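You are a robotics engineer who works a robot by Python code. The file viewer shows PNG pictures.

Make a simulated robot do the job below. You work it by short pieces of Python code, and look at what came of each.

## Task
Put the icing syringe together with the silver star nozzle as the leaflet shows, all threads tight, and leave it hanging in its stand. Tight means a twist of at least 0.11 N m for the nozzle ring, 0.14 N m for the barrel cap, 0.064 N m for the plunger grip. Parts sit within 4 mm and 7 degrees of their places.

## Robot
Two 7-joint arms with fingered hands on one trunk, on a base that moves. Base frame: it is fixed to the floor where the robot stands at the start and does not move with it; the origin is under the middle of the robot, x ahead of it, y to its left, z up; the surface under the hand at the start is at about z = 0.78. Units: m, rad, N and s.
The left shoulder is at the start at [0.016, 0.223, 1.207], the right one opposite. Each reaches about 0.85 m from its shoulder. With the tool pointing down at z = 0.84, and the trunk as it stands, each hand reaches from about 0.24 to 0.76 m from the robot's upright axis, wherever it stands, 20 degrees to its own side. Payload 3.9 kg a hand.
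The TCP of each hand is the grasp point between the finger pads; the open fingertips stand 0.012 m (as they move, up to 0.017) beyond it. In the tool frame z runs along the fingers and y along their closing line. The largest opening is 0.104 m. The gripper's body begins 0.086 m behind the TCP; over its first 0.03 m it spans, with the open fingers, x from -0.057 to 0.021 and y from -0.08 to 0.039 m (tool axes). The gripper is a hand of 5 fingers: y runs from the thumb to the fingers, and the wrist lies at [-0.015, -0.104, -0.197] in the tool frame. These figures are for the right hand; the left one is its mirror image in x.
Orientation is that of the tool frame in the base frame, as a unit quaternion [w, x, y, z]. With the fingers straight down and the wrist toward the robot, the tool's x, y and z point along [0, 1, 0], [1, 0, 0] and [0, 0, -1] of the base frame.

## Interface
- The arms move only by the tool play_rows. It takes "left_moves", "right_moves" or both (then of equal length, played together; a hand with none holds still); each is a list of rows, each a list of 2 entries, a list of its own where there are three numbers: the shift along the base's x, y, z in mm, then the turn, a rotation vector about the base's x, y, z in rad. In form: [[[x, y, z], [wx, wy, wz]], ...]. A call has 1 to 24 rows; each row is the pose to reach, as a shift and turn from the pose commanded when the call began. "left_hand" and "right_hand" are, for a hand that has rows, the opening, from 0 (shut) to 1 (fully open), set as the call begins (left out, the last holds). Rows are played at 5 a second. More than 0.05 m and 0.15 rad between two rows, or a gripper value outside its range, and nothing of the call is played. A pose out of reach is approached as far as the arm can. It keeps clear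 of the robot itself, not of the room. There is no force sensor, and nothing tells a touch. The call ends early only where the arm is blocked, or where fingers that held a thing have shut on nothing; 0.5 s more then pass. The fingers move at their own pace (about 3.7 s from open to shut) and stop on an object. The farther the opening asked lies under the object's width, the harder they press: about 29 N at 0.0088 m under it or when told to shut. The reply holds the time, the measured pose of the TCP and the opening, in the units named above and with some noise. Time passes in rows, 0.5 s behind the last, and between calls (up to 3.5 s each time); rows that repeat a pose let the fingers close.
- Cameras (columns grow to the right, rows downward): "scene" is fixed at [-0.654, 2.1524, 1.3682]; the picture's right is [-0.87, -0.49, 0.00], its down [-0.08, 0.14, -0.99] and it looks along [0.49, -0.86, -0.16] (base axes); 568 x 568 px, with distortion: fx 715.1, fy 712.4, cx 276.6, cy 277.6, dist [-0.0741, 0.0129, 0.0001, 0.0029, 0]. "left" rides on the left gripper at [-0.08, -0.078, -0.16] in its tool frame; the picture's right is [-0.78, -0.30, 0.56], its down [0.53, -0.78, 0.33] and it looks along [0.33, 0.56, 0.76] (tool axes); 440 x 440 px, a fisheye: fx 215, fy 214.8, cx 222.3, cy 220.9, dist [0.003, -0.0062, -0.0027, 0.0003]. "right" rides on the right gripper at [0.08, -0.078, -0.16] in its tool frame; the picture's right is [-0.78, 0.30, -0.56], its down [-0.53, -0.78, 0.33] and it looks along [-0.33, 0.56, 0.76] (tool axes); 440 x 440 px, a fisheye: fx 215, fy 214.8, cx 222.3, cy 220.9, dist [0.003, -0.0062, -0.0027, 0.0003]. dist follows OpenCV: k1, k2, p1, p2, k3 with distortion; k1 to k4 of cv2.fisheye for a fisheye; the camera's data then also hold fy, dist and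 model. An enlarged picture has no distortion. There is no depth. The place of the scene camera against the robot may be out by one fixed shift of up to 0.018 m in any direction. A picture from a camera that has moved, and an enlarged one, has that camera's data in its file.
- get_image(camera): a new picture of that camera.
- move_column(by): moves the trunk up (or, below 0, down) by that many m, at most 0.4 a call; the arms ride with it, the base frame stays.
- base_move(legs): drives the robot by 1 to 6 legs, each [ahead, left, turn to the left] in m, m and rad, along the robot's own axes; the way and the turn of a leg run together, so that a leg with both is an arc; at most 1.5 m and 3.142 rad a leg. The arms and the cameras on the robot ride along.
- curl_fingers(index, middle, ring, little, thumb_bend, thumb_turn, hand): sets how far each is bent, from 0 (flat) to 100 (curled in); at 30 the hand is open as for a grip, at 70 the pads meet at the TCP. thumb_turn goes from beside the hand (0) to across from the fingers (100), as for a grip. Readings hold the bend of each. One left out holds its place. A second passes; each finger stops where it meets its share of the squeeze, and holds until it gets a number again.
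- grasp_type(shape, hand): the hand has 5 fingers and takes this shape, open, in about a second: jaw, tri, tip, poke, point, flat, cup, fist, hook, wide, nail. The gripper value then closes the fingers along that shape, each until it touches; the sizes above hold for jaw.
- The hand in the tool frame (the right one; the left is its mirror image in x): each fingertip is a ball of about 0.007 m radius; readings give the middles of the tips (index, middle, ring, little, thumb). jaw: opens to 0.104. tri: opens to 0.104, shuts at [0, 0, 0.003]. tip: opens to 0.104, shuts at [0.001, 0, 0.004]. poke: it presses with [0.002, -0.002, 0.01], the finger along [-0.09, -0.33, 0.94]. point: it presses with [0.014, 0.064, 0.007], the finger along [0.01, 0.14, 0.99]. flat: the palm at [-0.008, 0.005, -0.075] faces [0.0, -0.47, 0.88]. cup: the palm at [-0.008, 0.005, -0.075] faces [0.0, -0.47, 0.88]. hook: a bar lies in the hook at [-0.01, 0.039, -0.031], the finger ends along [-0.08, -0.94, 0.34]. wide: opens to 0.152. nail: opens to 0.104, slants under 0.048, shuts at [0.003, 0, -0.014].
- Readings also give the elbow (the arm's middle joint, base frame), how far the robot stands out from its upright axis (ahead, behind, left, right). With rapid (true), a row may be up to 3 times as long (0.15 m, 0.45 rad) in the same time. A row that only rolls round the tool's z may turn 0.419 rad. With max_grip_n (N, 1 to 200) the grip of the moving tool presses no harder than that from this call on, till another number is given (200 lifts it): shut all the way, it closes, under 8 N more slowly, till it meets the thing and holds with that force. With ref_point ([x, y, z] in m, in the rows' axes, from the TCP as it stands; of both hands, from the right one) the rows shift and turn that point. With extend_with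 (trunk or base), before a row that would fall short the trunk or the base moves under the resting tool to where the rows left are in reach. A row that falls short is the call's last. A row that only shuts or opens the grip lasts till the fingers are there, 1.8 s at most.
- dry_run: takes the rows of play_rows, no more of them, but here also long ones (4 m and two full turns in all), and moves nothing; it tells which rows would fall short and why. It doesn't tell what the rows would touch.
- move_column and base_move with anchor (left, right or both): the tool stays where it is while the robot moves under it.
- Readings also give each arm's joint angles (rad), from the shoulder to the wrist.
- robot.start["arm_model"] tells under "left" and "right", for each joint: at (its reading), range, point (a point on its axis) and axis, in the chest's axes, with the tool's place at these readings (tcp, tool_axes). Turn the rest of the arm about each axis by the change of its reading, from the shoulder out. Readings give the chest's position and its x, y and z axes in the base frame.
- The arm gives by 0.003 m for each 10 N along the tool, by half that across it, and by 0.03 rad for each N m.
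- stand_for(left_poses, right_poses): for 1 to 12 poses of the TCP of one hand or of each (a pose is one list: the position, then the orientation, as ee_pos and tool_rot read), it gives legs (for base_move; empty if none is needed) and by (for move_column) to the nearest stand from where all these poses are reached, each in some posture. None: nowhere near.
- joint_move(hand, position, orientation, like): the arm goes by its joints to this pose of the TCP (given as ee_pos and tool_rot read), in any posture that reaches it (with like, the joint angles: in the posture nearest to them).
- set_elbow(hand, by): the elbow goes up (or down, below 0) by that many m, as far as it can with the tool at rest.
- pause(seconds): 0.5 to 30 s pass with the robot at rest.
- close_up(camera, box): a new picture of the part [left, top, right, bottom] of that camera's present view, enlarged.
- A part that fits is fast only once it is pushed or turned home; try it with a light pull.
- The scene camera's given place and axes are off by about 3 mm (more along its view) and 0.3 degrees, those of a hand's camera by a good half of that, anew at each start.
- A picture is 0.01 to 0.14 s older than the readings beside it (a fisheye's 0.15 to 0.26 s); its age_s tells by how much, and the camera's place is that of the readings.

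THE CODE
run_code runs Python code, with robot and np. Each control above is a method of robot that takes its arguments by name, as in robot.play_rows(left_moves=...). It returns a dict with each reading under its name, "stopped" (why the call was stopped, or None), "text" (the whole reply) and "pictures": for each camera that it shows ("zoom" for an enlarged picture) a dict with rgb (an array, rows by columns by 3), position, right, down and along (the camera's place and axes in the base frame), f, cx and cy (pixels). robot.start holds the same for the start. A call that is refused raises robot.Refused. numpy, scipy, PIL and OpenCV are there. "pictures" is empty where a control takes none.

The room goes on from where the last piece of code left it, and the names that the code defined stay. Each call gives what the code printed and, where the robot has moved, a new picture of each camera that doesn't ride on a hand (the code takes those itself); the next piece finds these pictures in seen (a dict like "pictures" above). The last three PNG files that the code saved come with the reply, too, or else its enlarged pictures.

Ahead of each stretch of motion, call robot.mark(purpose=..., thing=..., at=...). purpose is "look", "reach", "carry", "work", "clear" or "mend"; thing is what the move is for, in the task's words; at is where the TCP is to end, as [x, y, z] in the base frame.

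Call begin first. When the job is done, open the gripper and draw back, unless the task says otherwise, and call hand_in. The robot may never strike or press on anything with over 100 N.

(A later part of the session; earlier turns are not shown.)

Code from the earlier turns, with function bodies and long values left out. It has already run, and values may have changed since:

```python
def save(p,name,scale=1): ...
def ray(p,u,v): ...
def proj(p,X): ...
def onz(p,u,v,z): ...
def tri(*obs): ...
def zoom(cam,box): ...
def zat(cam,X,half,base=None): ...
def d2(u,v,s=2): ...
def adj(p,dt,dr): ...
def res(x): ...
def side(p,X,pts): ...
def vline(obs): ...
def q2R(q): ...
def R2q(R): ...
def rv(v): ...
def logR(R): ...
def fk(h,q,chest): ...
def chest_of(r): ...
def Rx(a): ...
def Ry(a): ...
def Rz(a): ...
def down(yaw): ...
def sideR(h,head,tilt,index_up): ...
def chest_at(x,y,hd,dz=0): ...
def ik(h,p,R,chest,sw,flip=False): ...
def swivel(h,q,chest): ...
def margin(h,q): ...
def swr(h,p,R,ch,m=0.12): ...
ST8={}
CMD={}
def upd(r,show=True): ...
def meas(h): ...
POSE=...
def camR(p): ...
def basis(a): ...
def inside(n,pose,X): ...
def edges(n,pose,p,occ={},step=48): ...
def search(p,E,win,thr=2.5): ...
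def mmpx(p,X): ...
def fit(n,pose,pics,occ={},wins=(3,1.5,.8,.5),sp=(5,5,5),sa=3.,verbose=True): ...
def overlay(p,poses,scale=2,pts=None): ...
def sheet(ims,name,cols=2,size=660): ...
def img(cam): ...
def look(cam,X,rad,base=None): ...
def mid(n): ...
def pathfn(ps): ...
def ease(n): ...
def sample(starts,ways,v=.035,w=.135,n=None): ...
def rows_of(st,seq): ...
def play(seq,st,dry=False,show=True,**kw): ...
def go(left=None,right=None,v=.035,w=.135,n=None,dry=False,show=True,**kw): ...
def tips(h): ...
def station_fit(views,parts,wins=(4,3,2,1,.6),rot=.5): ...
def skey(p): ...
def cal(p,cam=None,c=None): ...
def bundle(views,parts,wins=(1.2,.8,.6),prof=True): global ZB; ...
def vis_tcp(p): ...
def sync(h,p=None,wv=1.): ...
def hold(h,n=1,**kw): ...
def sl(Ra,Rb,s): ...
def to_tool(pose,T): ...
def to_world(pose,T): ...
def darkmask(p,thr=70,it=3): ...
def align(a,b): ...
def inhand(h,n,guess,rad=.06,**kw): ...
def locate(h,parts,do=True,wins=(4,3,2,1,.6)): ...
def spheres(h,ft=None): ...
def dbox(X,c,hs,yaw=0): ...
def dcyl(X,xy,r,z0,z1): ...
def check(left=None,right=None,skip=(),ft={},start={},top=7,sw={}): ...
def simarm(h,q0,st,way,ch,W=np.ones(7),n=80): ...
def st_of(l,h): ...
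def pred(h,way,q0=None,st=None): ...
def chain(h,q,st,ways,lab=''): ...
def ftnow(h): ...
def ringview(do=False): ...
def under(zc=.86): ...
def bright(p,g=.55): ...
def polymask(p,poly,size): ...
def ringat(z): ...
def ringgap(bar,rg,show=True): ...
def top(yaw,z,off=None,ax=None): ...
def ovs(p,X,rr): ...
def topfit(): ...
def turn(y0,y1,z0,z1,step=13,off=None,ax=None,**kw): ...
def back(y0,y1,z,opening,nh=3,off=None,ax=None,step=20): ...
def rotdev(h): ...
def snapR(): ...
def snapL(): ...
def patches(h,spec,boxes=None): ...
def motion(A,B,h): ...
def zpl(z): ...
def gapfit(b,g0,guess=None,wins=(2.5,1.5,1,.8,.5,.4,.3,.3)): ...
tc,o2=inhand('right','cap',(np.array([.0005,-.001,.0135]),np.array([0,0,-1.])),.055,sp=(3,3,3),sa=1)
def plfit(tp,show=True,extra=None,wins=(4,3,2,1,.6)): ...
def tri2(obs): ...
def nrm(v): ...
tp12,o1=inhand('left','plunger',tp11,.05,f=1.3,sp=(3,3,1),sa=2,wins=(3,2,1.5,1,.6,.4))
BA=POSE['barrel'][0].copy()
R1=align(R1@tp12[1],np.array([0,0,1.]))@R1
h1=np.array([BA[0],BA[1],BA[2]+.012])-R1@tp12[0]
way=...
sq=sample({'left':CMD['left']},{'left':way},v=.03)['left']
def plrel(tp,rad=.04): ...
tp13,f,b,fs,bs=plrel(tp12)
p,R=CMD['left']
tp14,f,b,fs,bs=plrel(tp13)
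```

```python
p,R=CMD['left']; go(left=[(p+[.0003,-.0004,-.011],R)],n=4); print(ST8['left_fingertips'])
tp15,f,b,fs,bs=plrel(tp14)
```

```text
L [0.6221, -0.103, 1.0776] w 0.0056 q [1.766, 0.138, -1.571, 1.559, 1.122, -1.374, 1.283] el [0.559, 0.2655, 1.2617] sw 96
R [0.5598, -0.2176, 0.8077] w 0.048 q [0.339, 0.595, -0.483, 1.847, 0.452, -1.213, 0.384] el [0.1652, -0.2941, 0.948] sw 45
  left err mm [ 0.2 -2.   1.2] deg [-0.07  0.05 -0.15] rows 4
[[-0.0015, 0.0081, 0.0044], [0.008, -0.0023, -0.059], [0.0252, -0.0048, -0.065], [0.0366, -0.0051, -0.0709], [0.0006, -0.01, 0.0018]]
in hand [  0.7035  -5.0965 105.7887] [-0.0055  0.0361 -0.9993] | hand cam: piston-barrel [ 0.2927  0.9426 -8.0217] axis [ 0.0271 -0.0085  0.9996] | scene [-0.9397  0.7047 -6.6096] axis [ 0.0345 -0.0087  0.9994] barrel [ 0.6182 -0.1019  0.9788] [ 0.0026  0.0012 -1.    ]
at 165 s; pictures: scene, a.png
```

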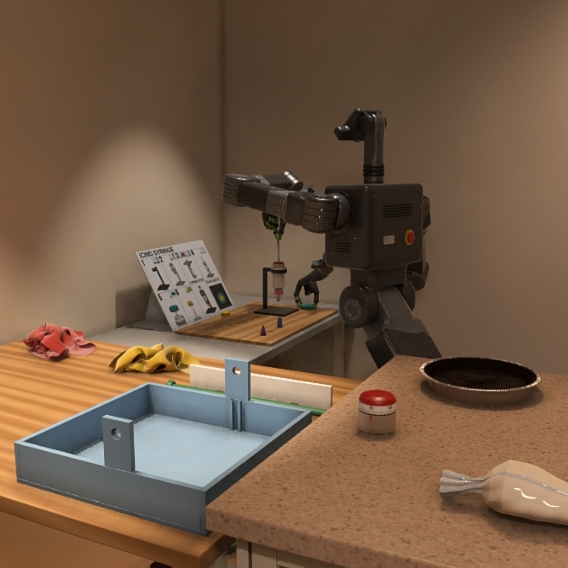

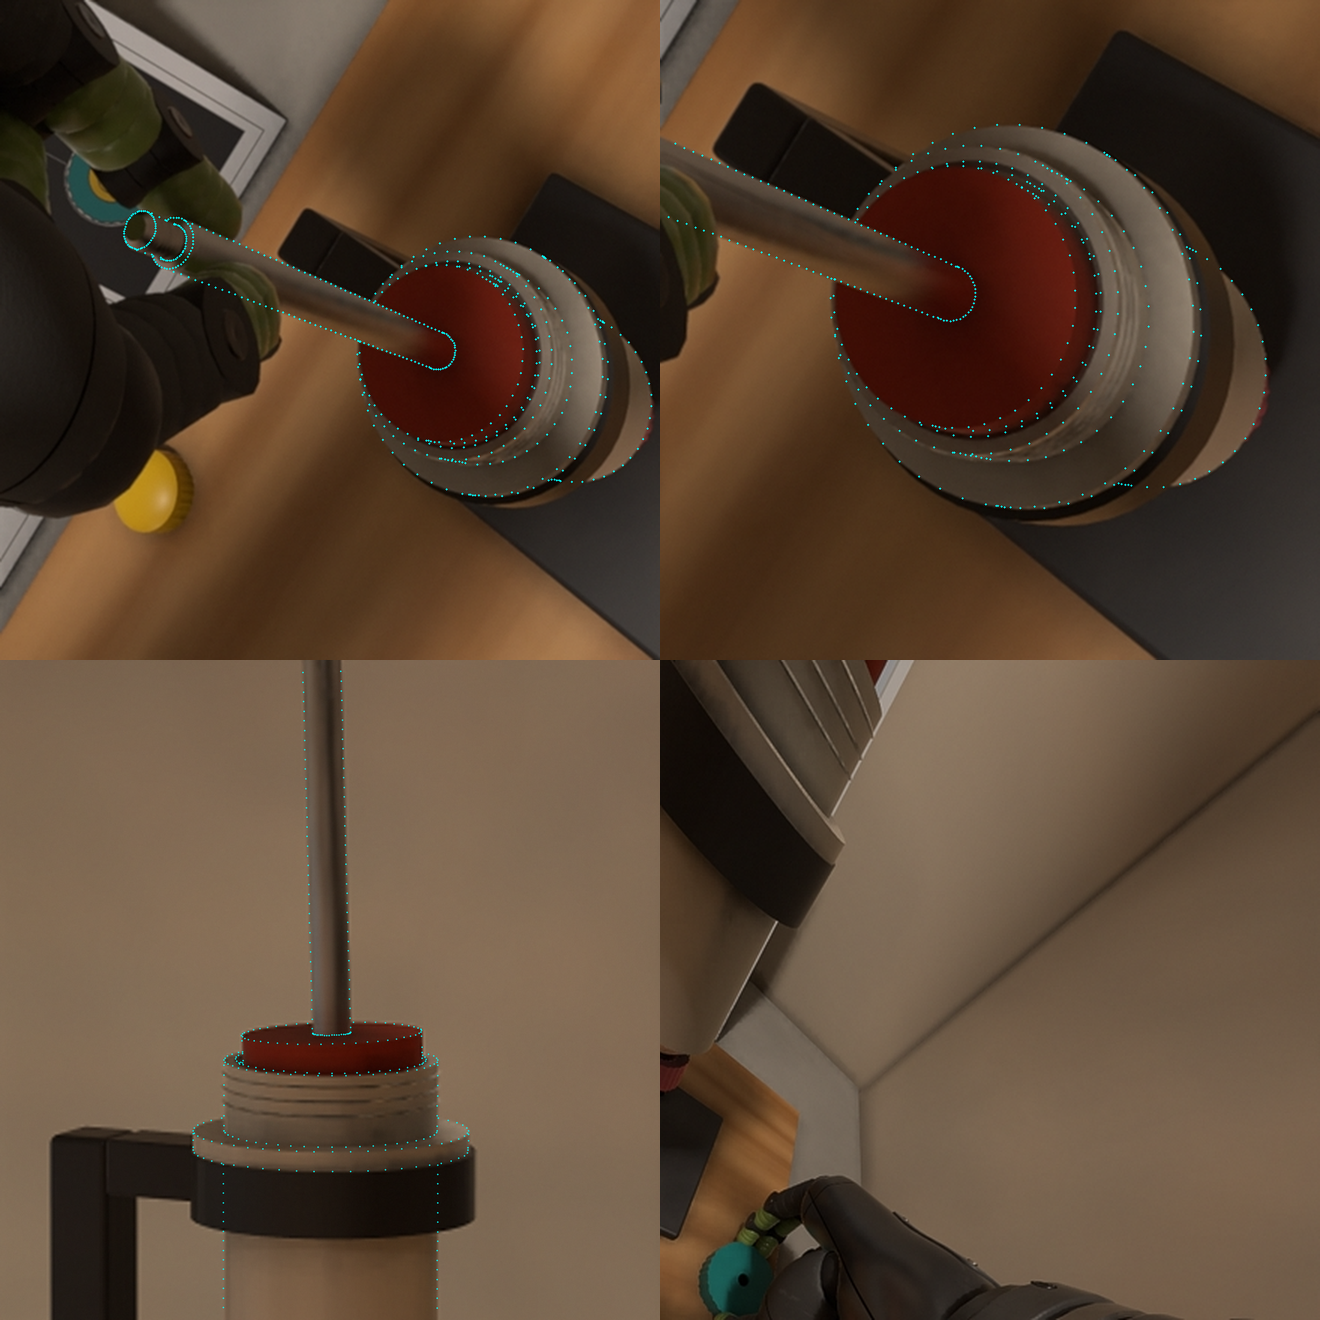

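```python
p,R=CMD['left']; A_=align(nrm([.028,-.008,1]),np.array([0,0,1.])); o=p+R@tp15[0]; R2=A_@R; p2=o-R2@tp15[0]+[.0004,-.0002,0]
robot.mark(purpose='work',thing='plunger',at=[float(x) for x in p2-[0,0,.079]])
go(left=[(p2-[0,0,.015],R2),(p2-[0,0,.079],R2)],n=9); print(ST8['left_fingertips'])
def rodfit(guess):
    zs=look('scene',BA+[0,0,.015],.045); p0=img('left'); T=vis_tcp(p0); zl=look('left',BA+[0,0,.02],.04,p0)
    b=fit('barrel',POSE['barrel'],[zl],{'stand':POSE['stand']},wins=(3,2,1,.6,.4),sp=(4,4,2),sa=.3,verbose=False)
    f=fit('plunger',to_world(guess,T),[zl],{'barrel':b},wins=(2,1,.6,.4),sp=(.7,.7,3),sa=.3,verbose=False); t=to_tool(f,T)
    print('in hand',t[0]*1e3,t[1],'piston-barrel',(f[0]-b[0])*1e3,'tip',(f[0]+f[1]*.1245-b[0])*1e3)
    sheet([overlay(zl,{'plunger':f,'barrel':b}),overlay(zs,{'plunger':(f[0]-b[0]+BA,f[1]),'barrel':POSE['barrel']})],'a.png',2,660); return t,f,b
tp16,f,b=rodfit(tp15)
```

```text
L [0.6193, -0.1029, 0.9973] w 0.0056 q [1.649, 0.138, -1.677, 1.609, 0.951, -1.299, 1.398] el [0.5633, 0.2613, 1.2226] sw 97
R [0.5598, -0.2176, 0.8078] w 0.0481 q [0.34, 0.595, -0.483, 1.85, 0.454, -1.216, 0.384] el [0.1664, -0.2951, 0.9478] sw 45
  left err mm [-0.1 -2.5 -0.2] deg [0.29 0.26 0.02] rows 9
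[[-0.0015, 0.0081, 0.0044], [0.008, -0.0023, -0.059], [0.0252, -0.0048, -0.065], [0.0366, -0.0051, -0.0709], [0.0006, -0.01, 0.0018]]
in hand [  0.8564  -5.3233 105.1384] [-0.0052  0.0355 -0.9994] piston-barrel [  0.2277   0.4691 -86.5675] tip [ 0.3744  0.3022 37.9323]
at 168 s; pictures: scene, a.png
```

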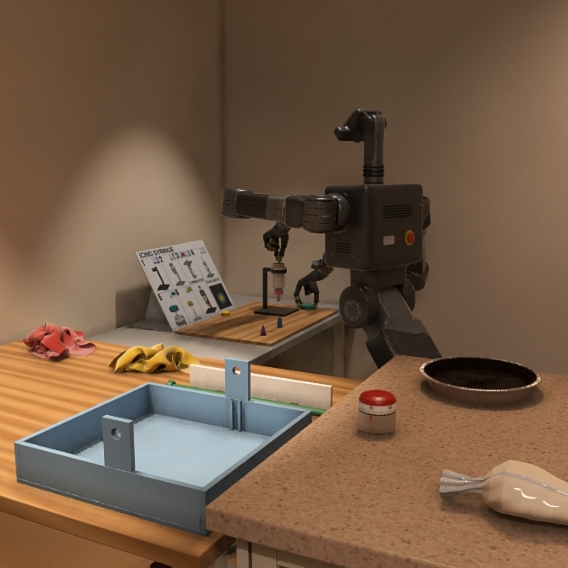

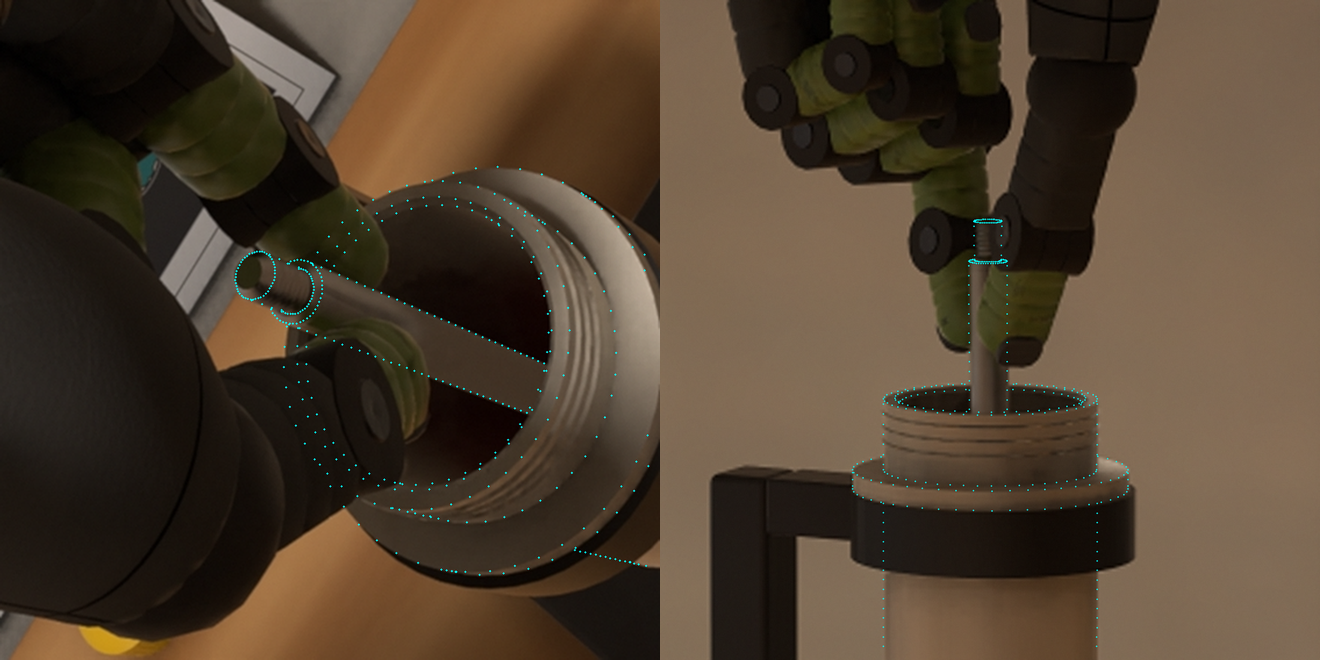

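```python
POSE['plunger']=(BA-[0,0,.0866],np.array([0,0,1.]))
TL,vL=locate('left',['barrel','stand'],do=False)
tc,o2=inhand('right','cap',tc,.055,sp=(3,3,1),sa=1)
pL,RL=CMD['left']; pR,RR=CMD['right']
wayL=[(pL+[0,0,.04],down(-27)),(np.array([.645,-.04,1.055]),down(-15)),(np.array([.69,.08,1.05]),down(8))]
Rk=down(12); hk=np.array([BA[0],BA[1],1.0167+.014])-Rk@tc[0]
wayR=[(pR+[0,0,.04],down(-5)),(np.array([.565,-.205,.97]),down(-3)),(np.array([.585,-.168,1.043]),down(4)),(hk+[-.006,-.012,.004],down(11)),(hk,Rk)]
pred('right',wayR); pred('left',wayL)
check(left=wayL,right=wayR,skip=('plunger','cap','board'),top=9)
```

```text
left [ 0.5068 -0.1341  1.1556] world dt [ 0.8894  1.3963 -0.3753] dr [-0.1325 -0.1232  0.0077] rms 0.6678119733863253
  true-cmd mm [ 0.4 -2.1  0.1] deg [ 0.14  0.33 -0.04] true-reading [0.5 0.4 0.3]
cap o [ 0.5565 -0.2161  0.7943] a [-0.0005  0.      1.    ] n [81] rms 0.53 d mm [-1.1634 -0.539  -0.0923]
  in right [ 0.9571 -2.8671 14.5643] [ 0.0004  0.0005 -1.    ]
   [ 0.39  0.61 -0.46  1.91  0.5  -1.31  0.39] [ 0.174 -0.301  0.956] sw 44 m 0.60
   [ 0.46  0.62 -0.45  1.97  0.56 -1.43  0.4 ] [ 0.19  -0.309  0.967] sw 44 m 0.54
   [ 0.56  0.62 -0.43  2.02  0.62 -1.55  0.41] [ 0.213 -0.314  0.981] sw 43 m 0.45
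   [ 0.67  0.59 -0.43  2.03  0.68 -1.67  0.42] [ 0.24  -0.316  0.996] sw 41 m 0.34
   [ 0.81  0.55 -0.44  2.01  0.75 -1.76  0.4 ] [ 0.274 -0.312  1.017] sw 39 m 0.24
   [ 0.9   0.48 -0.47  1.97  0.77 -1.8   0.38] [ 0.302 -0.301  1.03 ] sw 38 m 0.21
   [ 0.95  0.4  -0.53  1.9   0.76 -1.79  0.36] [ 0.327 -0.28   1.037] sw 38 m 0.22
   [ 0.98  0.34 -0.58  1.85  0.75 -1.76  0.34] [ 0.341 -0.265  1.038] sw 38 m 0.25
   [ 1.7   0.13 -1.63  1.59  1.03 -1.34  1.36] [0.562 0.262 1.239] sw 97 m 0.53
   [ 1.72  0.13 -1.61  1.57  1.07 -1.39  1.37] [0.56  0.261 1.248] sw 97 m 0.53
   [ 1.74  0.19 -1.61  1.62  1.08 -1.44  1.42] [0.563 0.28  1.254] sw 97 m 0.57
   [ 1.75  0.26 -1.61  1.67  1.08 -1.48  1.48] [0.566 0.304 1.256] sw 97 m 0.53
   [ 1.76  0.31 -1.62  1.7   1.08 -1.52  1.54] [0.567 0.322 1.257] sw 97 m 0.48
   [ 1.76  0.37 -1.63  1.73  1.08 -1.57  1.6 ] [0.567 0.341 1.257] sw 97 m 0.44
   [ 1.76  0.44 -1.64  1.76  1.08 -1.6   1.65] [0.566 0.362 1.256] sw 97 m 0.40
   [ 1.76  0.5  -1.65  1.78  1.08 -1.63  1.7 ] [0.564 0.381 1.254] sw 97 m 0.37
L barrel 10 (tip0 @0.02); R table 16 (tip1 @0.02); L sring 25 (tip0 @0.02); R wall 27 (elbow @0.61); B  31 (cam/cam @0.65); L sarm 33 (tip0 @0.02); R sbase 43 (tip0 @0.02); L post 48 (tip0 @0.02); R barrel 55 (tip1 @1.00)
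at 168 s; pictures: 922_zoom.png, 923_zoom.png, 925_zoom.png
```

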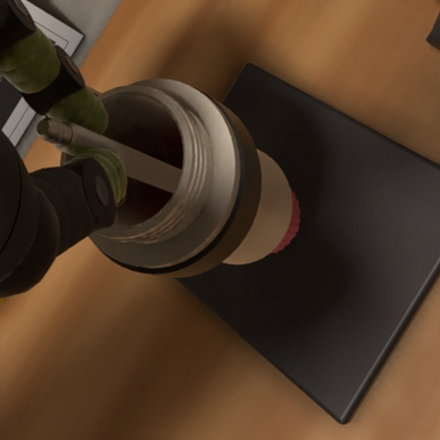

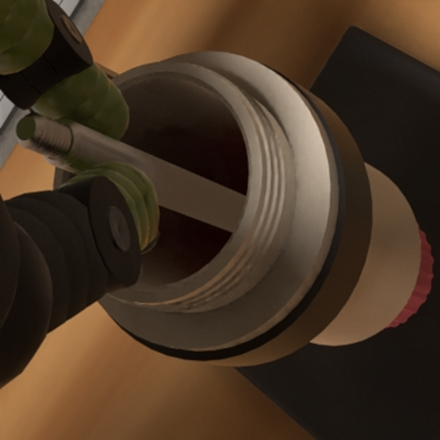

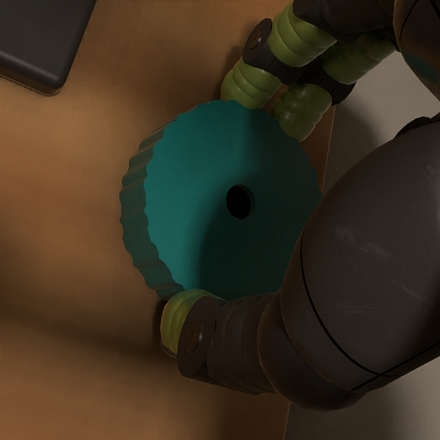

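```python
CMD['left']=(TL[0],CMD['left'][1]); pL,RL=CMD['left']
wayL=[(pL+[0,0,.04],down(-27)),(np.array([.645,-.04,1.055]),down(-15)),(np.array([.69,.08,1.05]),down(8))]
wayR=[(pR+[0,0,.04],down(-5)),(np.array([.563,-.208,.96]),down(-3)),(np.array([.577,-.182,1.035]),down(2))]
sq=[CMD['left']]*2+sample({'left':CMD['left']},{'left':wayL})['left']
sr=sample({'right':CMD['right']},{'right':wayR},n=len(sq))['right']; sr=[CMD['right']]*2+sr; sq=sq+[sq[-1]]*(len(sr)-len(sq))
def pairmin(sq,sr,ft={}):
    out=[]
    for a,b_ in zip(sq,sr):
        W=[]
        for h,(p,R) in(('left',a),('right',b_)):
            C,r,nm=spheres(h,ft.get(h)); W.append((C@R.T+p,r,nm))
        d=np.linalg.norm(W[0][0][:,None]-W[1][0][None],axis=2)-W[0][1][:,None]-W[1][1][None]; j=np.unravel_index(d.argmin(),d.shape); out.append('%.0f %s/%s'%(d[j]*1e3,W[0][2][j[0]],W[1][2][j[1]]))
    print(out); return min(float(o.split()[0]) for o in out)
if pairmin(sq,sr)>30:
    robot.mark(purpose='carry',thing='barrel cap',at=[.6205,-.1018,.99])
    play({'left':sq,'right':sr},dict(CMD),left_hand=.6)
    TR,vR=locate('right',['barrel','stand'],do=True)
    tc,o2=inhand('right','cap',tc,.055,sp=(3,3,2),sa=2)
    zs=look('scene',BA+[0,0,.02],.05); zr=look('right',BA+[0,0,.015],.04)
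    POSE['plunger']=fit('plunger',POSE['plunger'],[zs,zr],{'barrel':POSE['barrel']},wins=(3,2,1,.6,.4),sp=(2,2,4),sa=2)
    print('tip',(POSE['plunger'][0]+POSE['plunger'][1]*.1245-BA)*1e3)
    sheet([overlay(zs,{k:POSE[k] for k in('plunger','barrel')}),overlay(zr,{k:POSE[k] for k in('plunger','barrel')}),o2,overlay(look('scene',TR[0],.05),{'cap':to_world(tc,TR)})],'a.png',2,660)
```

```text
['94 thumbp/cam', '94 thumbp/cam', '96 thumbip/cam', '98 thumbip/cam', '100 thumbip/cam', '112 thumbm/cam', '116 cam/cam', '105 cam/cam', '102 cam/cam', '108 cam/cam', '115 cam/cam', '115 cam/cam', '108 cam/cam', '104 cam/cam']
L [0.6892, 0.0812, 1.0522] w 0.0613 q [1.759, 0.499, -1.644, 1.787, 1.08, -1.639, 1.696] el [0.5635, 0.3847, 1.254] sw 97
R [0.5797, -0.1821, 1.0351] w 0.0477 q [0.846, 0.531, -0.445, 2.0, 0.761, -1.787, 0.398] el [0.2836, -0.3136, 1.0233] sw 39
  left err mm [-0.8  1.2  2.2] deg [ 0.21  0.42 -0.13] rows 14
  right err mm [ 2.7 -0.1  0.1] deg [0.   0.   0.11] rows 14
right [ 0.5003 -0.1037  1.197 ] world dt [ 0.2064 -1.1878 -3.0477] dr [-0.0724 -0.086  -0.0104] rms 0.6044541104211789
  true-cmd mm [ 2.4 -0.7 -1.8] deg [-0.09  0.09  0.02] true-reading [-0.3 -0.6 -1.9]
cap o [ 0.5766 -0.1815  1.0184] a [ 0.0043 -0.0096  0.9999] n [123] rms 0.48 d mm [ 0.137   0.4239 -0.2619]
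  in right [ 1.3763 -2.7148 14.8253] [-0.0112  0.0023 -0.9999]
plunger o [ 0.618  -0.1014  0.8928] a [-0.0048  0.0015  1.    ] n [118, 150] rms 0.47 d mm [-0.2648  0.2629  0.4321]
tip [-0.8675  0.4508 38.3305]
at 172 s; pictures: scene, a.png
```

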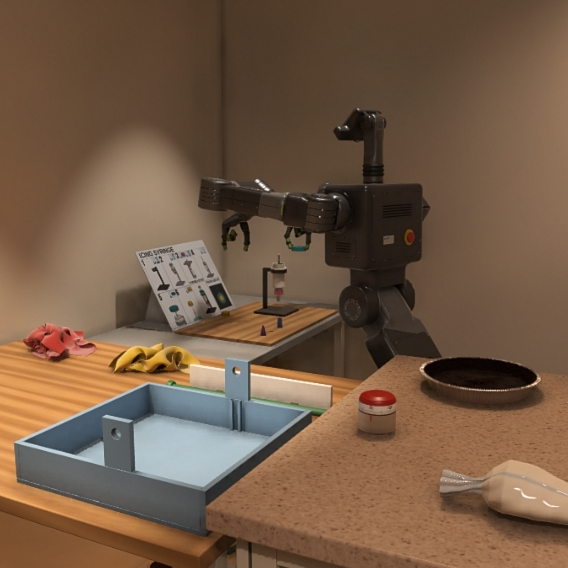

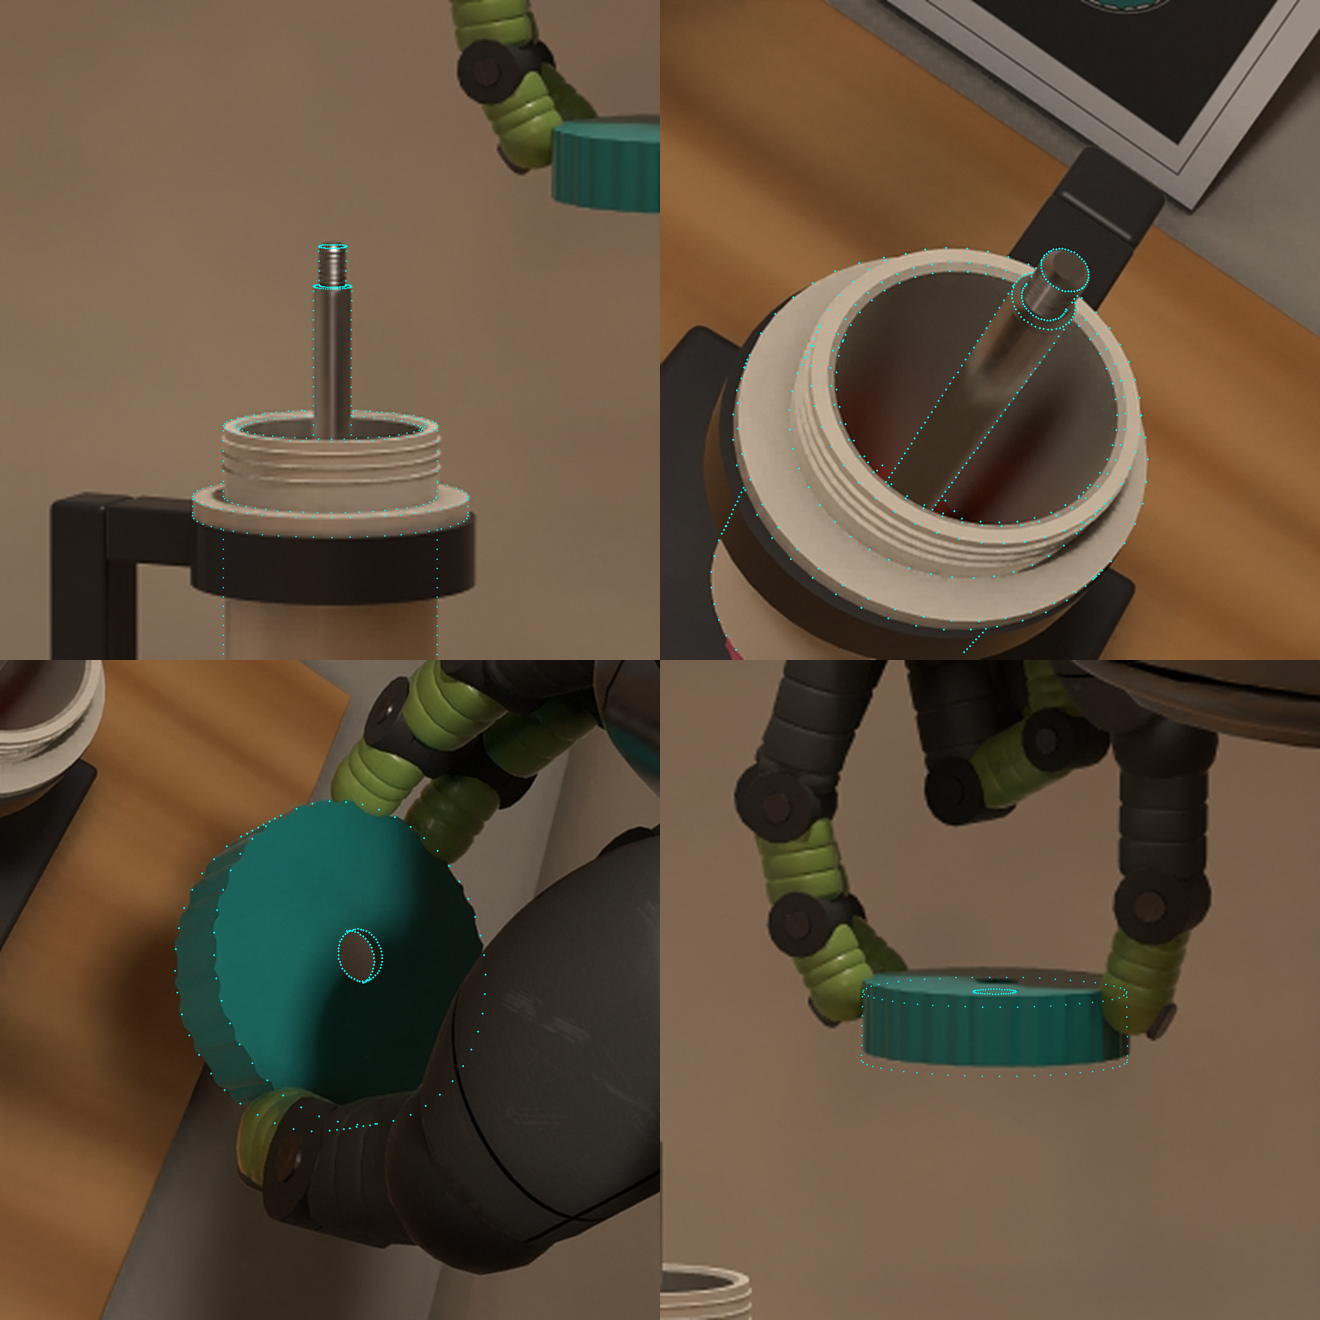

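```python
CMD['right']=(CMD['right'][0]+[0,0,.0023],CMD['right'][1]); tc=(tc[0],nrm(tc[1]))
TIP=POSE['plunger'][0]+POSE['plunger'][1]*.1245
Rk=down(12); Rk=align(Rk@nrm(tc[1]*.7+.3*np.array([0,0,-1])),np.array([0,0,1.]))@Rk
hk=TIP+[0,0,.003]-Rk@tc[0]
wayR=[(np.array([.592,-.155,1.042]),down(6)),(hk+[-.005,-.010,.007],Rk),(hk,Rk)]
check(right=wayR,skip=('plunger','cap','board'))
go(right=wayR,v=.022)
def caprel(tc,show=True):
    p0=img('right'); T=vis_tcp(p0); cw=to_world(tc,T)
    zc=look('right',cw[0],.05,p0); zb=look('right',BA-[0,0,.04],.06,p0); zs=look('scene',BA+[0,0,.02],.05)
    f=fit('cap',cw,[zc],wins=(2,1,.6,.4),sp=(2,2,1),sa=2,verbose=False); t=to_tool(f,T); t=(t[0],nrm(t[1]))
    fs=fit('cap',cw,[zs],{'barrel':POSE['barrel']},wins=(4,3,2,1,.6,.4),sp=(2,2,4),sa=1,verbose=False)
    bs=fit('barrel',POSE['barrel'],[look('scene',BA-[0,0,.04],.07)],{'cap':fs,'stand':POSE['stand']},wins=(2,1,.6,.4),sp=(.5,.5,3),sa=.5,verbose=False)
    dz=fs[0][2]-bs[0][2]; g=(np.array([bs[0][0],bs[0][1],f[0][2]-dz]),bs[1]); st=(POSE['stand'][0]+g[0]-bs[0],POSE['stand'][1])
    b=fit('barrel',g,[zb],{'cap':f,'stand':st},wins=(3,2,1,.6,.4),sp=(4,4,.2),sa=.2,verbose=False)
    rs=np.array([-.87,-.49,0]); rs=nrm(np.cross(BA-robot.start['pictures']['scene']['position'],[0,0,1]))
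    print('in hand',t[0]*1e3,t[1],'| hand cam cap-barrel',(f[0]-b[0])*1e3,'axis',f[1],'| along scene right: hand %.2f scene %.2f'%((f[0]-b[0])@rs*1e3,(fs[0]-bs[0])@rs*1e3),'dz %.2f'%(dz*1e3),'axis',fs[1],'barrel',bs[0],bs[1])
    if show: sheet([overlay(zc,{'cap':f,'barrel':b}),overlay(zb,{'cap':f,'barrel':b,'stand':st}),overlay(zs,{'cap':fs,'barrel':bs}),zs],'a.png',2,660)
    return t,f,b,fs,bs
tc,f,b,fs,bs=caprel(tc)
```

```text
R barrel 45 (tip1 @1.00); R wall 46 (elbow @0.07); B  50 (cam/cam @1.00); R sring 59 (tip1 @1.00); R sarm 63 (tip1 @1.00); R post 65 (tip1 @1.00); R neck 135 (tip1 @1.00)
L [0.6893, 0.0814, 1.0522] w 0.0613 q [1.759, 0.499, -1.642, 1.789, 1.08, -1.639, 1.696] el [0.5635, 0.3847, 1.254] sw 96
R [0.6201, -0.0992, 1.0352] w 0.0478 q [0.946, 0.351, -0.59, 1.874, 0.728, -1.742, 0.346] el [0.3369, -0.2674, 1.0337] sw 38
  right err mm [-0.2  2.7  0.1] deg [ 0.01  0.22 -0.07] rows 6
in hand [ 2.1393 -2.9617 14.3839] [-0.0149 -0.003  -0.9999] | hand cam cap-barrel [-1.5783  0.3395 41.8676] axis [-0.0008 -0.0109  0.9999] | along scene right: hand 1.21 scene 0.06 dz 41.85 axis [-0.0002 -0.0106  0.9999] barrel [ 0.6181 -0.1019  0.9788] [ 0.0022 -0.001  -1.    ]
at 174 s; pictures: scene, a.png
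```

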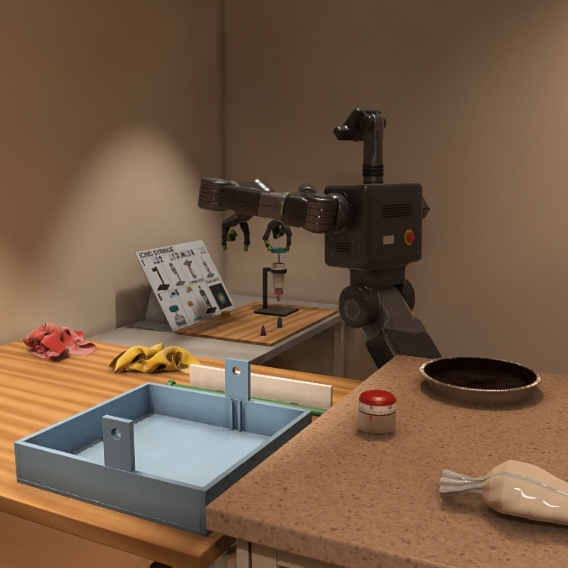

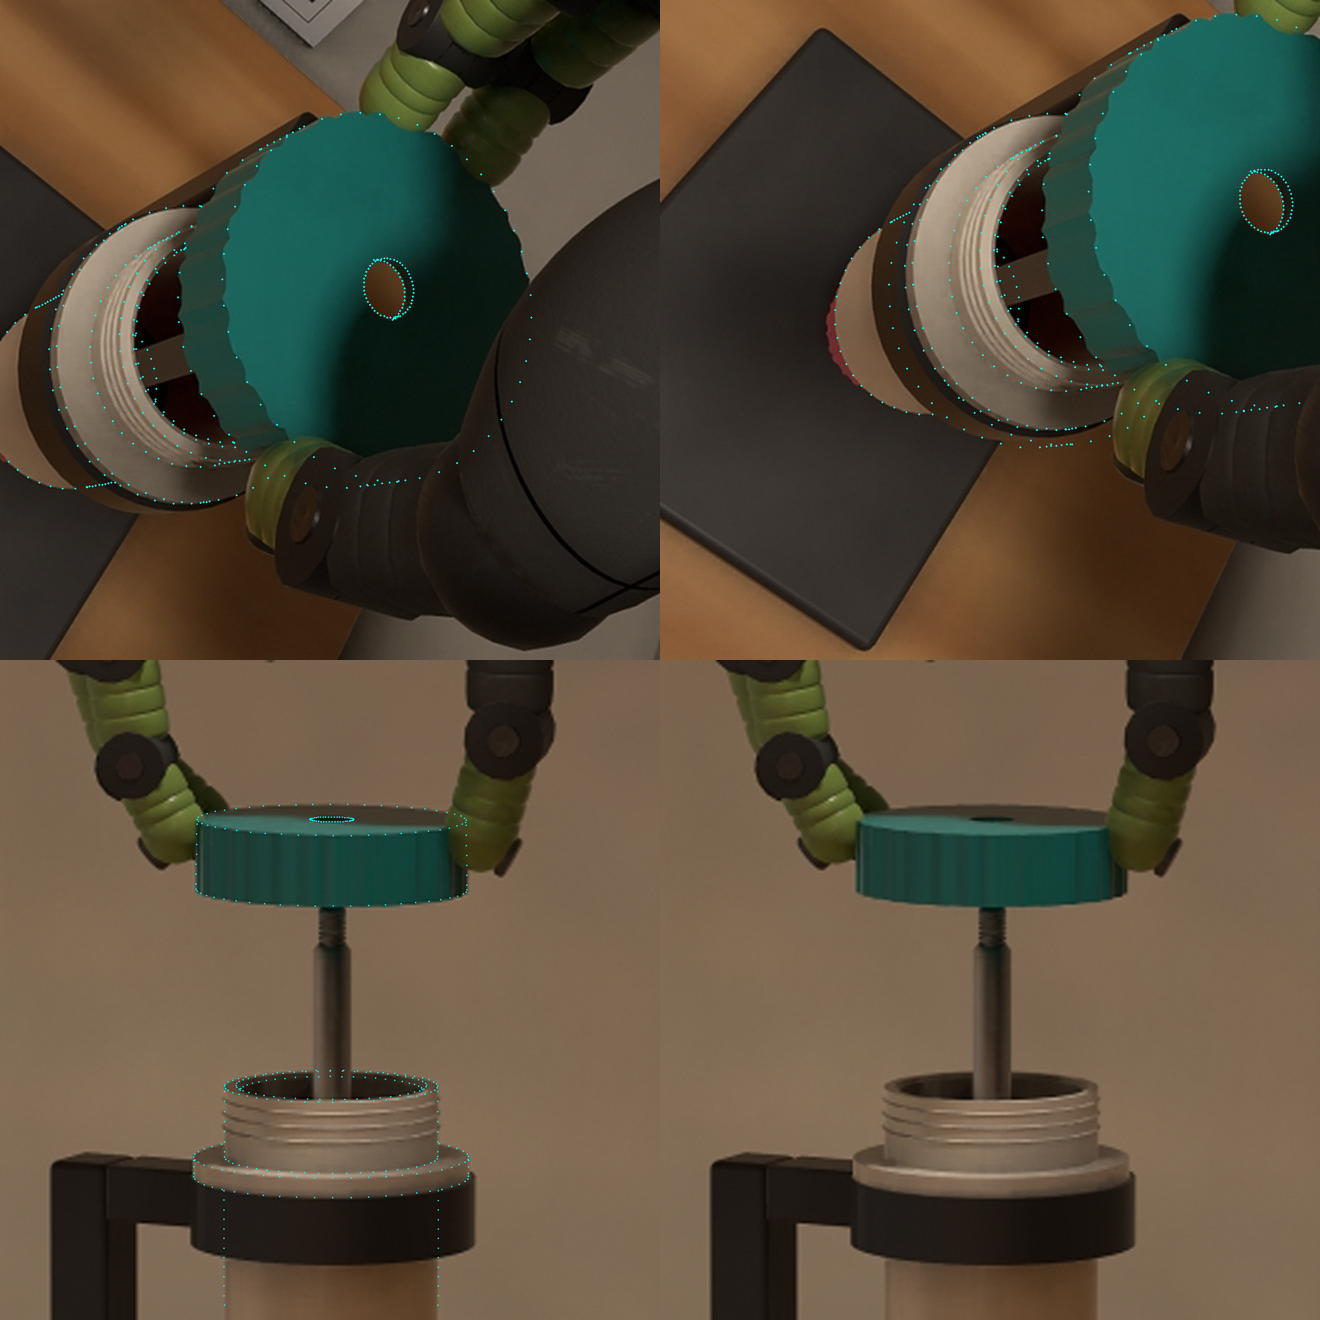

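```python
p,R=CMD['right']; go(right=[(p+[.0001,-.0003,-.019],R)],n=5)
tc,f,b,fs,bs=caprel(tc,False)
zc=look('right',f[0]+[0,0,.0147],.014); zs=look('scene',BA+[0,0,.02],.04)
sheet([bright(zc),zs],'a.png',2,660)
```

```text
L [0.6894, 0.0814, 1.0522] w 0.0613 q [1.759, 0.499, -1.642, 1.789, 1.08, -1.639, 1.696] el [0.5635, 0.3847, 1.254] sw 96
R [0.6188, -0.1003, 1.0168] w 0.0483 q [0.902, 0.363, -0.6, 1.88, 0.707, -1.7, 0.337] el [0.3244, -0.2647, 1.0227] sw 39
  right err mm [-1.6  1.9  0.7] deg [ 0.1   0.15 -0.07] rows 5
in hand [ 1.7294 -2.9446 14.2415] [-0.0017 -0.0114 -0.9999] | hand cam cap-barrel [-1.36    1.3063 22.8339] axis [-0.0124  0.0017  0.9999] | along scene right: hand 0.54 scene 1.07 dz 22.82 axis [-0.0079  0.0067  0.9999] barrel [ 0.6182 -0.1019  0.9788] [ 0.0055  0.001  -1.    ]
at 175 s; pictures: scene, a.png
```

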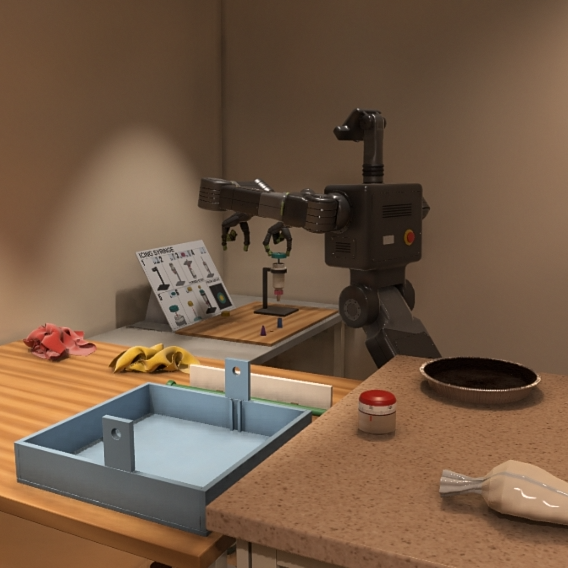

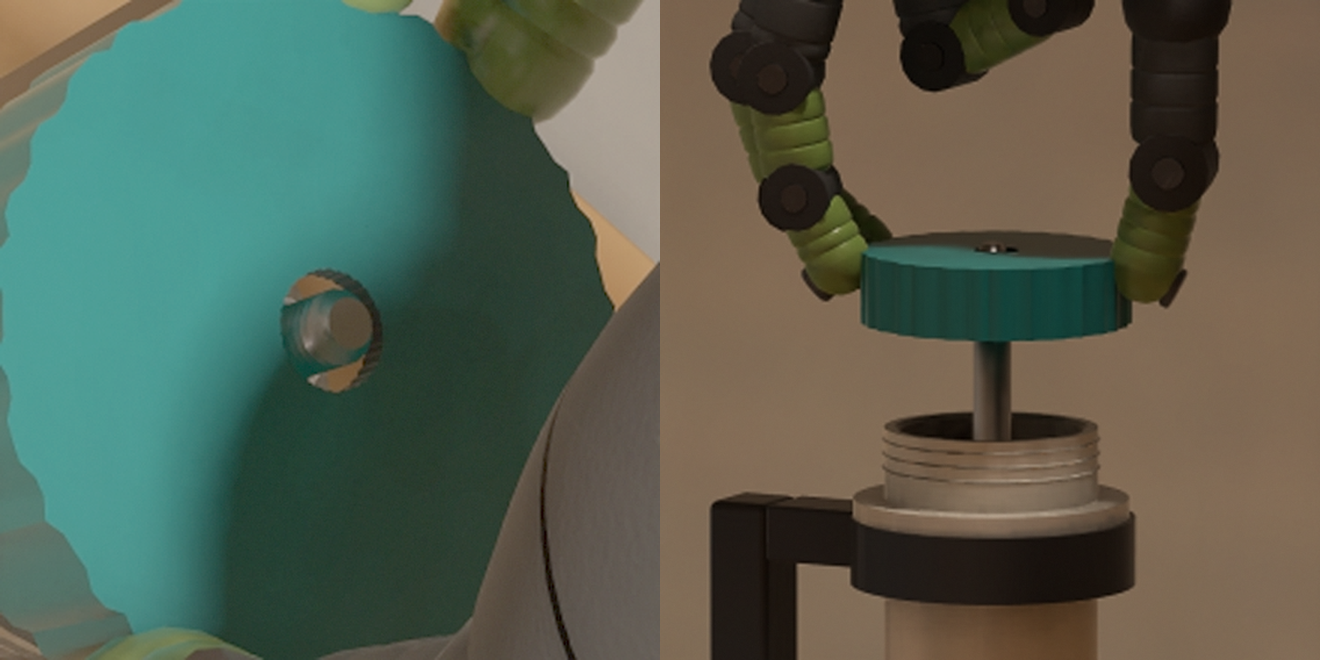

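```python
p,R=CMD['right']; go(right=[(p+[.0009,-.0006,-.005],R),(p+[.0015,-.0009,-.0215],R)],n=5)
tc,f,b,fs,bs=caprel(tc)
```

```text
L [0.6893, 0.0813, 1.0522] w 0.0613 q [1.759, 0.499, -1.642, 1.789, 1.08, -1.639, 1.696] el [0.5635, 0.3847, 1.254] sw 96
R [0.6219, -0.1004, 0.9934] w 0.0483 q [0.857, 0.375, -0.613, 1.873, 0.682, -1.648, 0.325] el [0.3149, -0.2638, 1.012] sw 39
  right err mm [ 0.   2.7 -1.2] deg [ 0.12 -0.01 -0.07] rows 5
in hand [ 2.1609 -3.0862 14.2075] [ 0.001  -0.0093 -1.    ] | hand cam cap-barrel [-0.1152  0.8273  0.1906] axis [-0.0105  0.0049  0.9999] | along scene right: hand -0.31 scene 0.14 dz 0.20 axis [-0.0124  0.0106  0.9999] barrel [ 0.6181 -0.1017  0.9789] [ 0.0069 -0.0015 -1.    ]
at 177 s; pictures: scene, a.png
```

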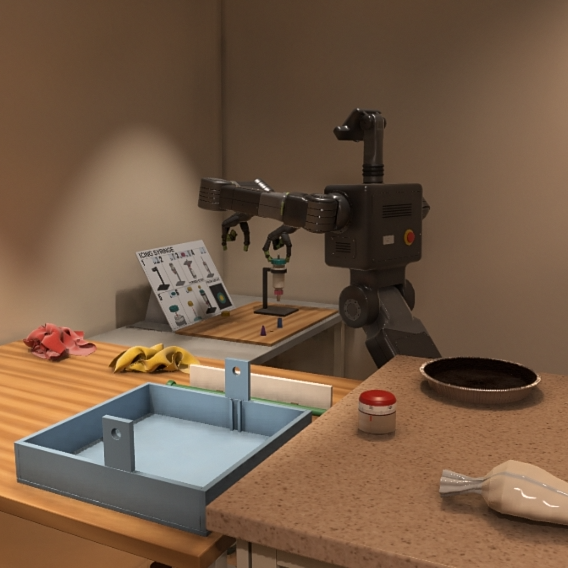

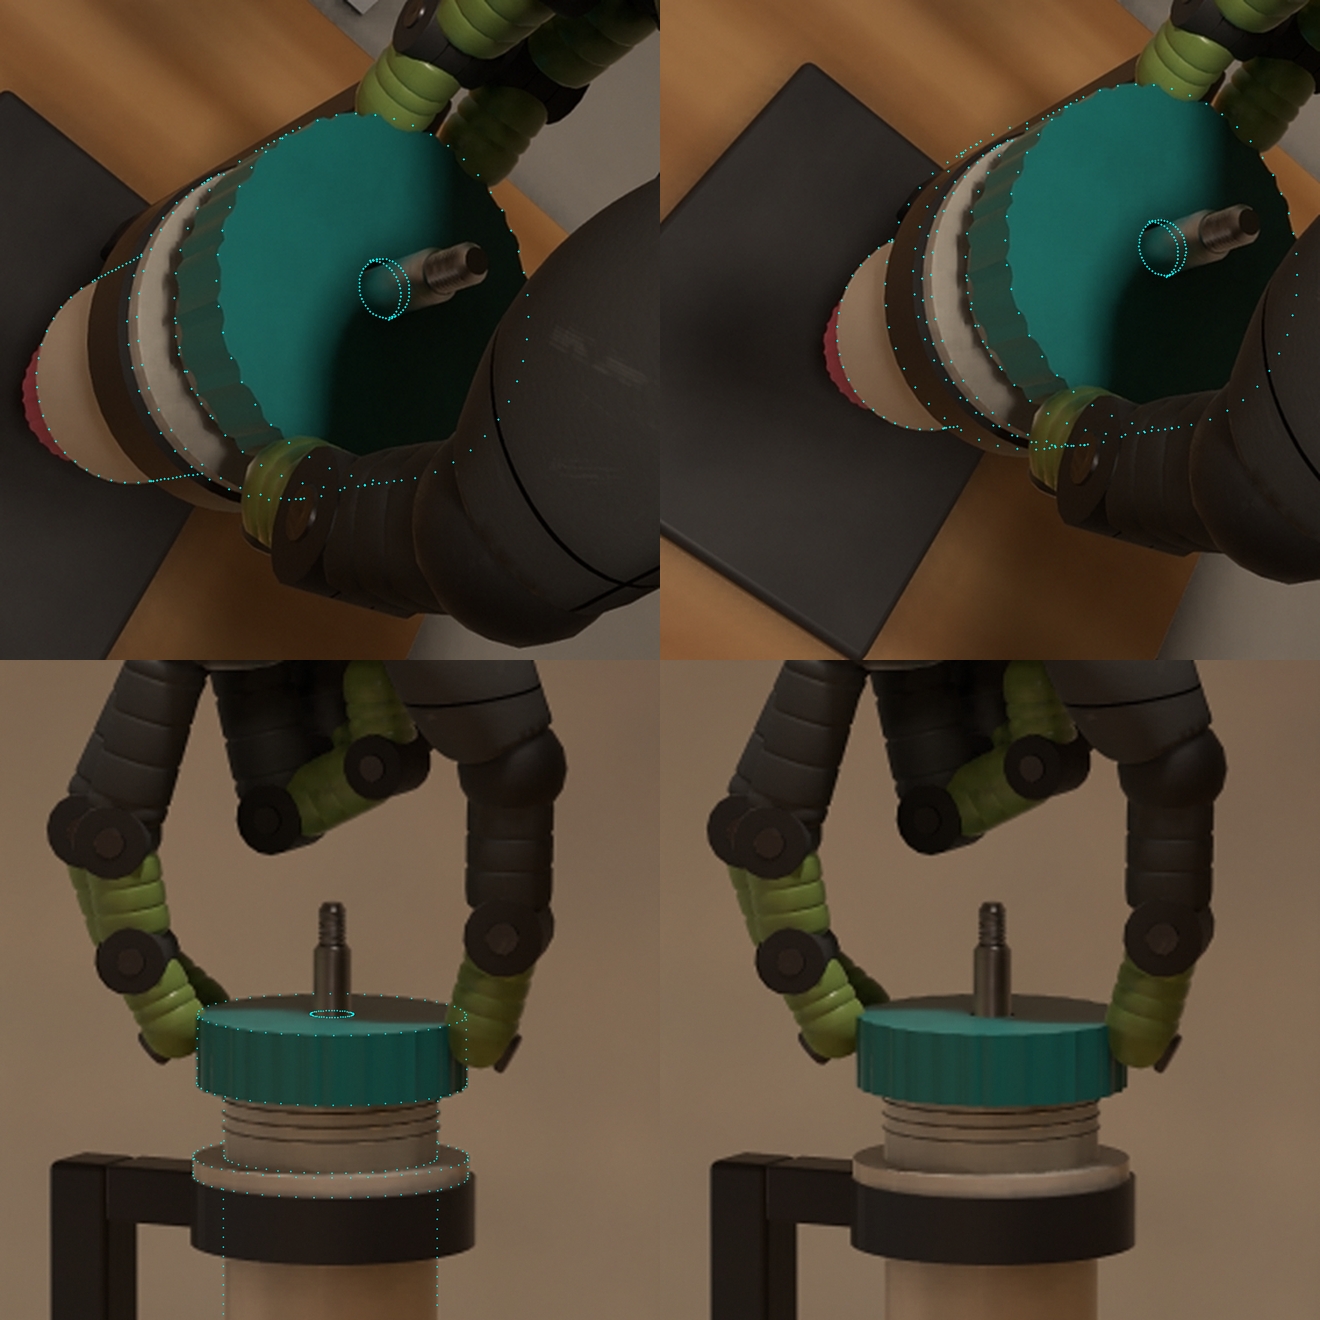

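```python
p,R=CMD['right']; go(right=[(p+[.0003,-.0007,-.002],R),(p+[.0003,-.0008,-.0068],R)],n=4)
tc,f,b,fs,bs=caprel(tc); print(ST8['right_fingertips'])
```

```text
L [0.6894, 0.0814, 1.0522] w 0.0613 q [1.759, 0.499, -1.642, 1.789, 1.08, -1.639, 1.696] el [0.5635, 0.3847, 1.254] sw 96
R [0.6201, -0.1023, 0.9873] w 0.0482 q [0.843, 0.379, -0.616, 1.869, 0.675, -1.634, 0.319] el [0.3138, -0.2671, 1.0074] sw 39
  right err mm [-2.1  1.6 -0.5] deg [ 0.1   0.15 -0.07] rows 4
in hand [ 1.8311 -3.0458 14.1435] [ 0.0017 -0.0083 -1.    ] | hand cam cap-barrel [ 0.1351  0.0531 -6.265 ] axis [-0.0087  0.0051  0.9999] | along scene right: hand -0.14 scene 0.12 dz -6.26 axis [-0.0074  0.0011  1.    ] barrel [ 0.6177 -0.1019  0.9791] [ 0.0091 -0.0005 -1.    ]
[[0.009, 0.0297, 0.0036], [-0.009, 0.0304, 0.0025], [-0.0248, -0.0042, -0.0653], [-0.0373, -0.0052, -0.0708], [0.0002, -0.0356, 0.003]]
at 178 s; pictures: scene, a.png
```

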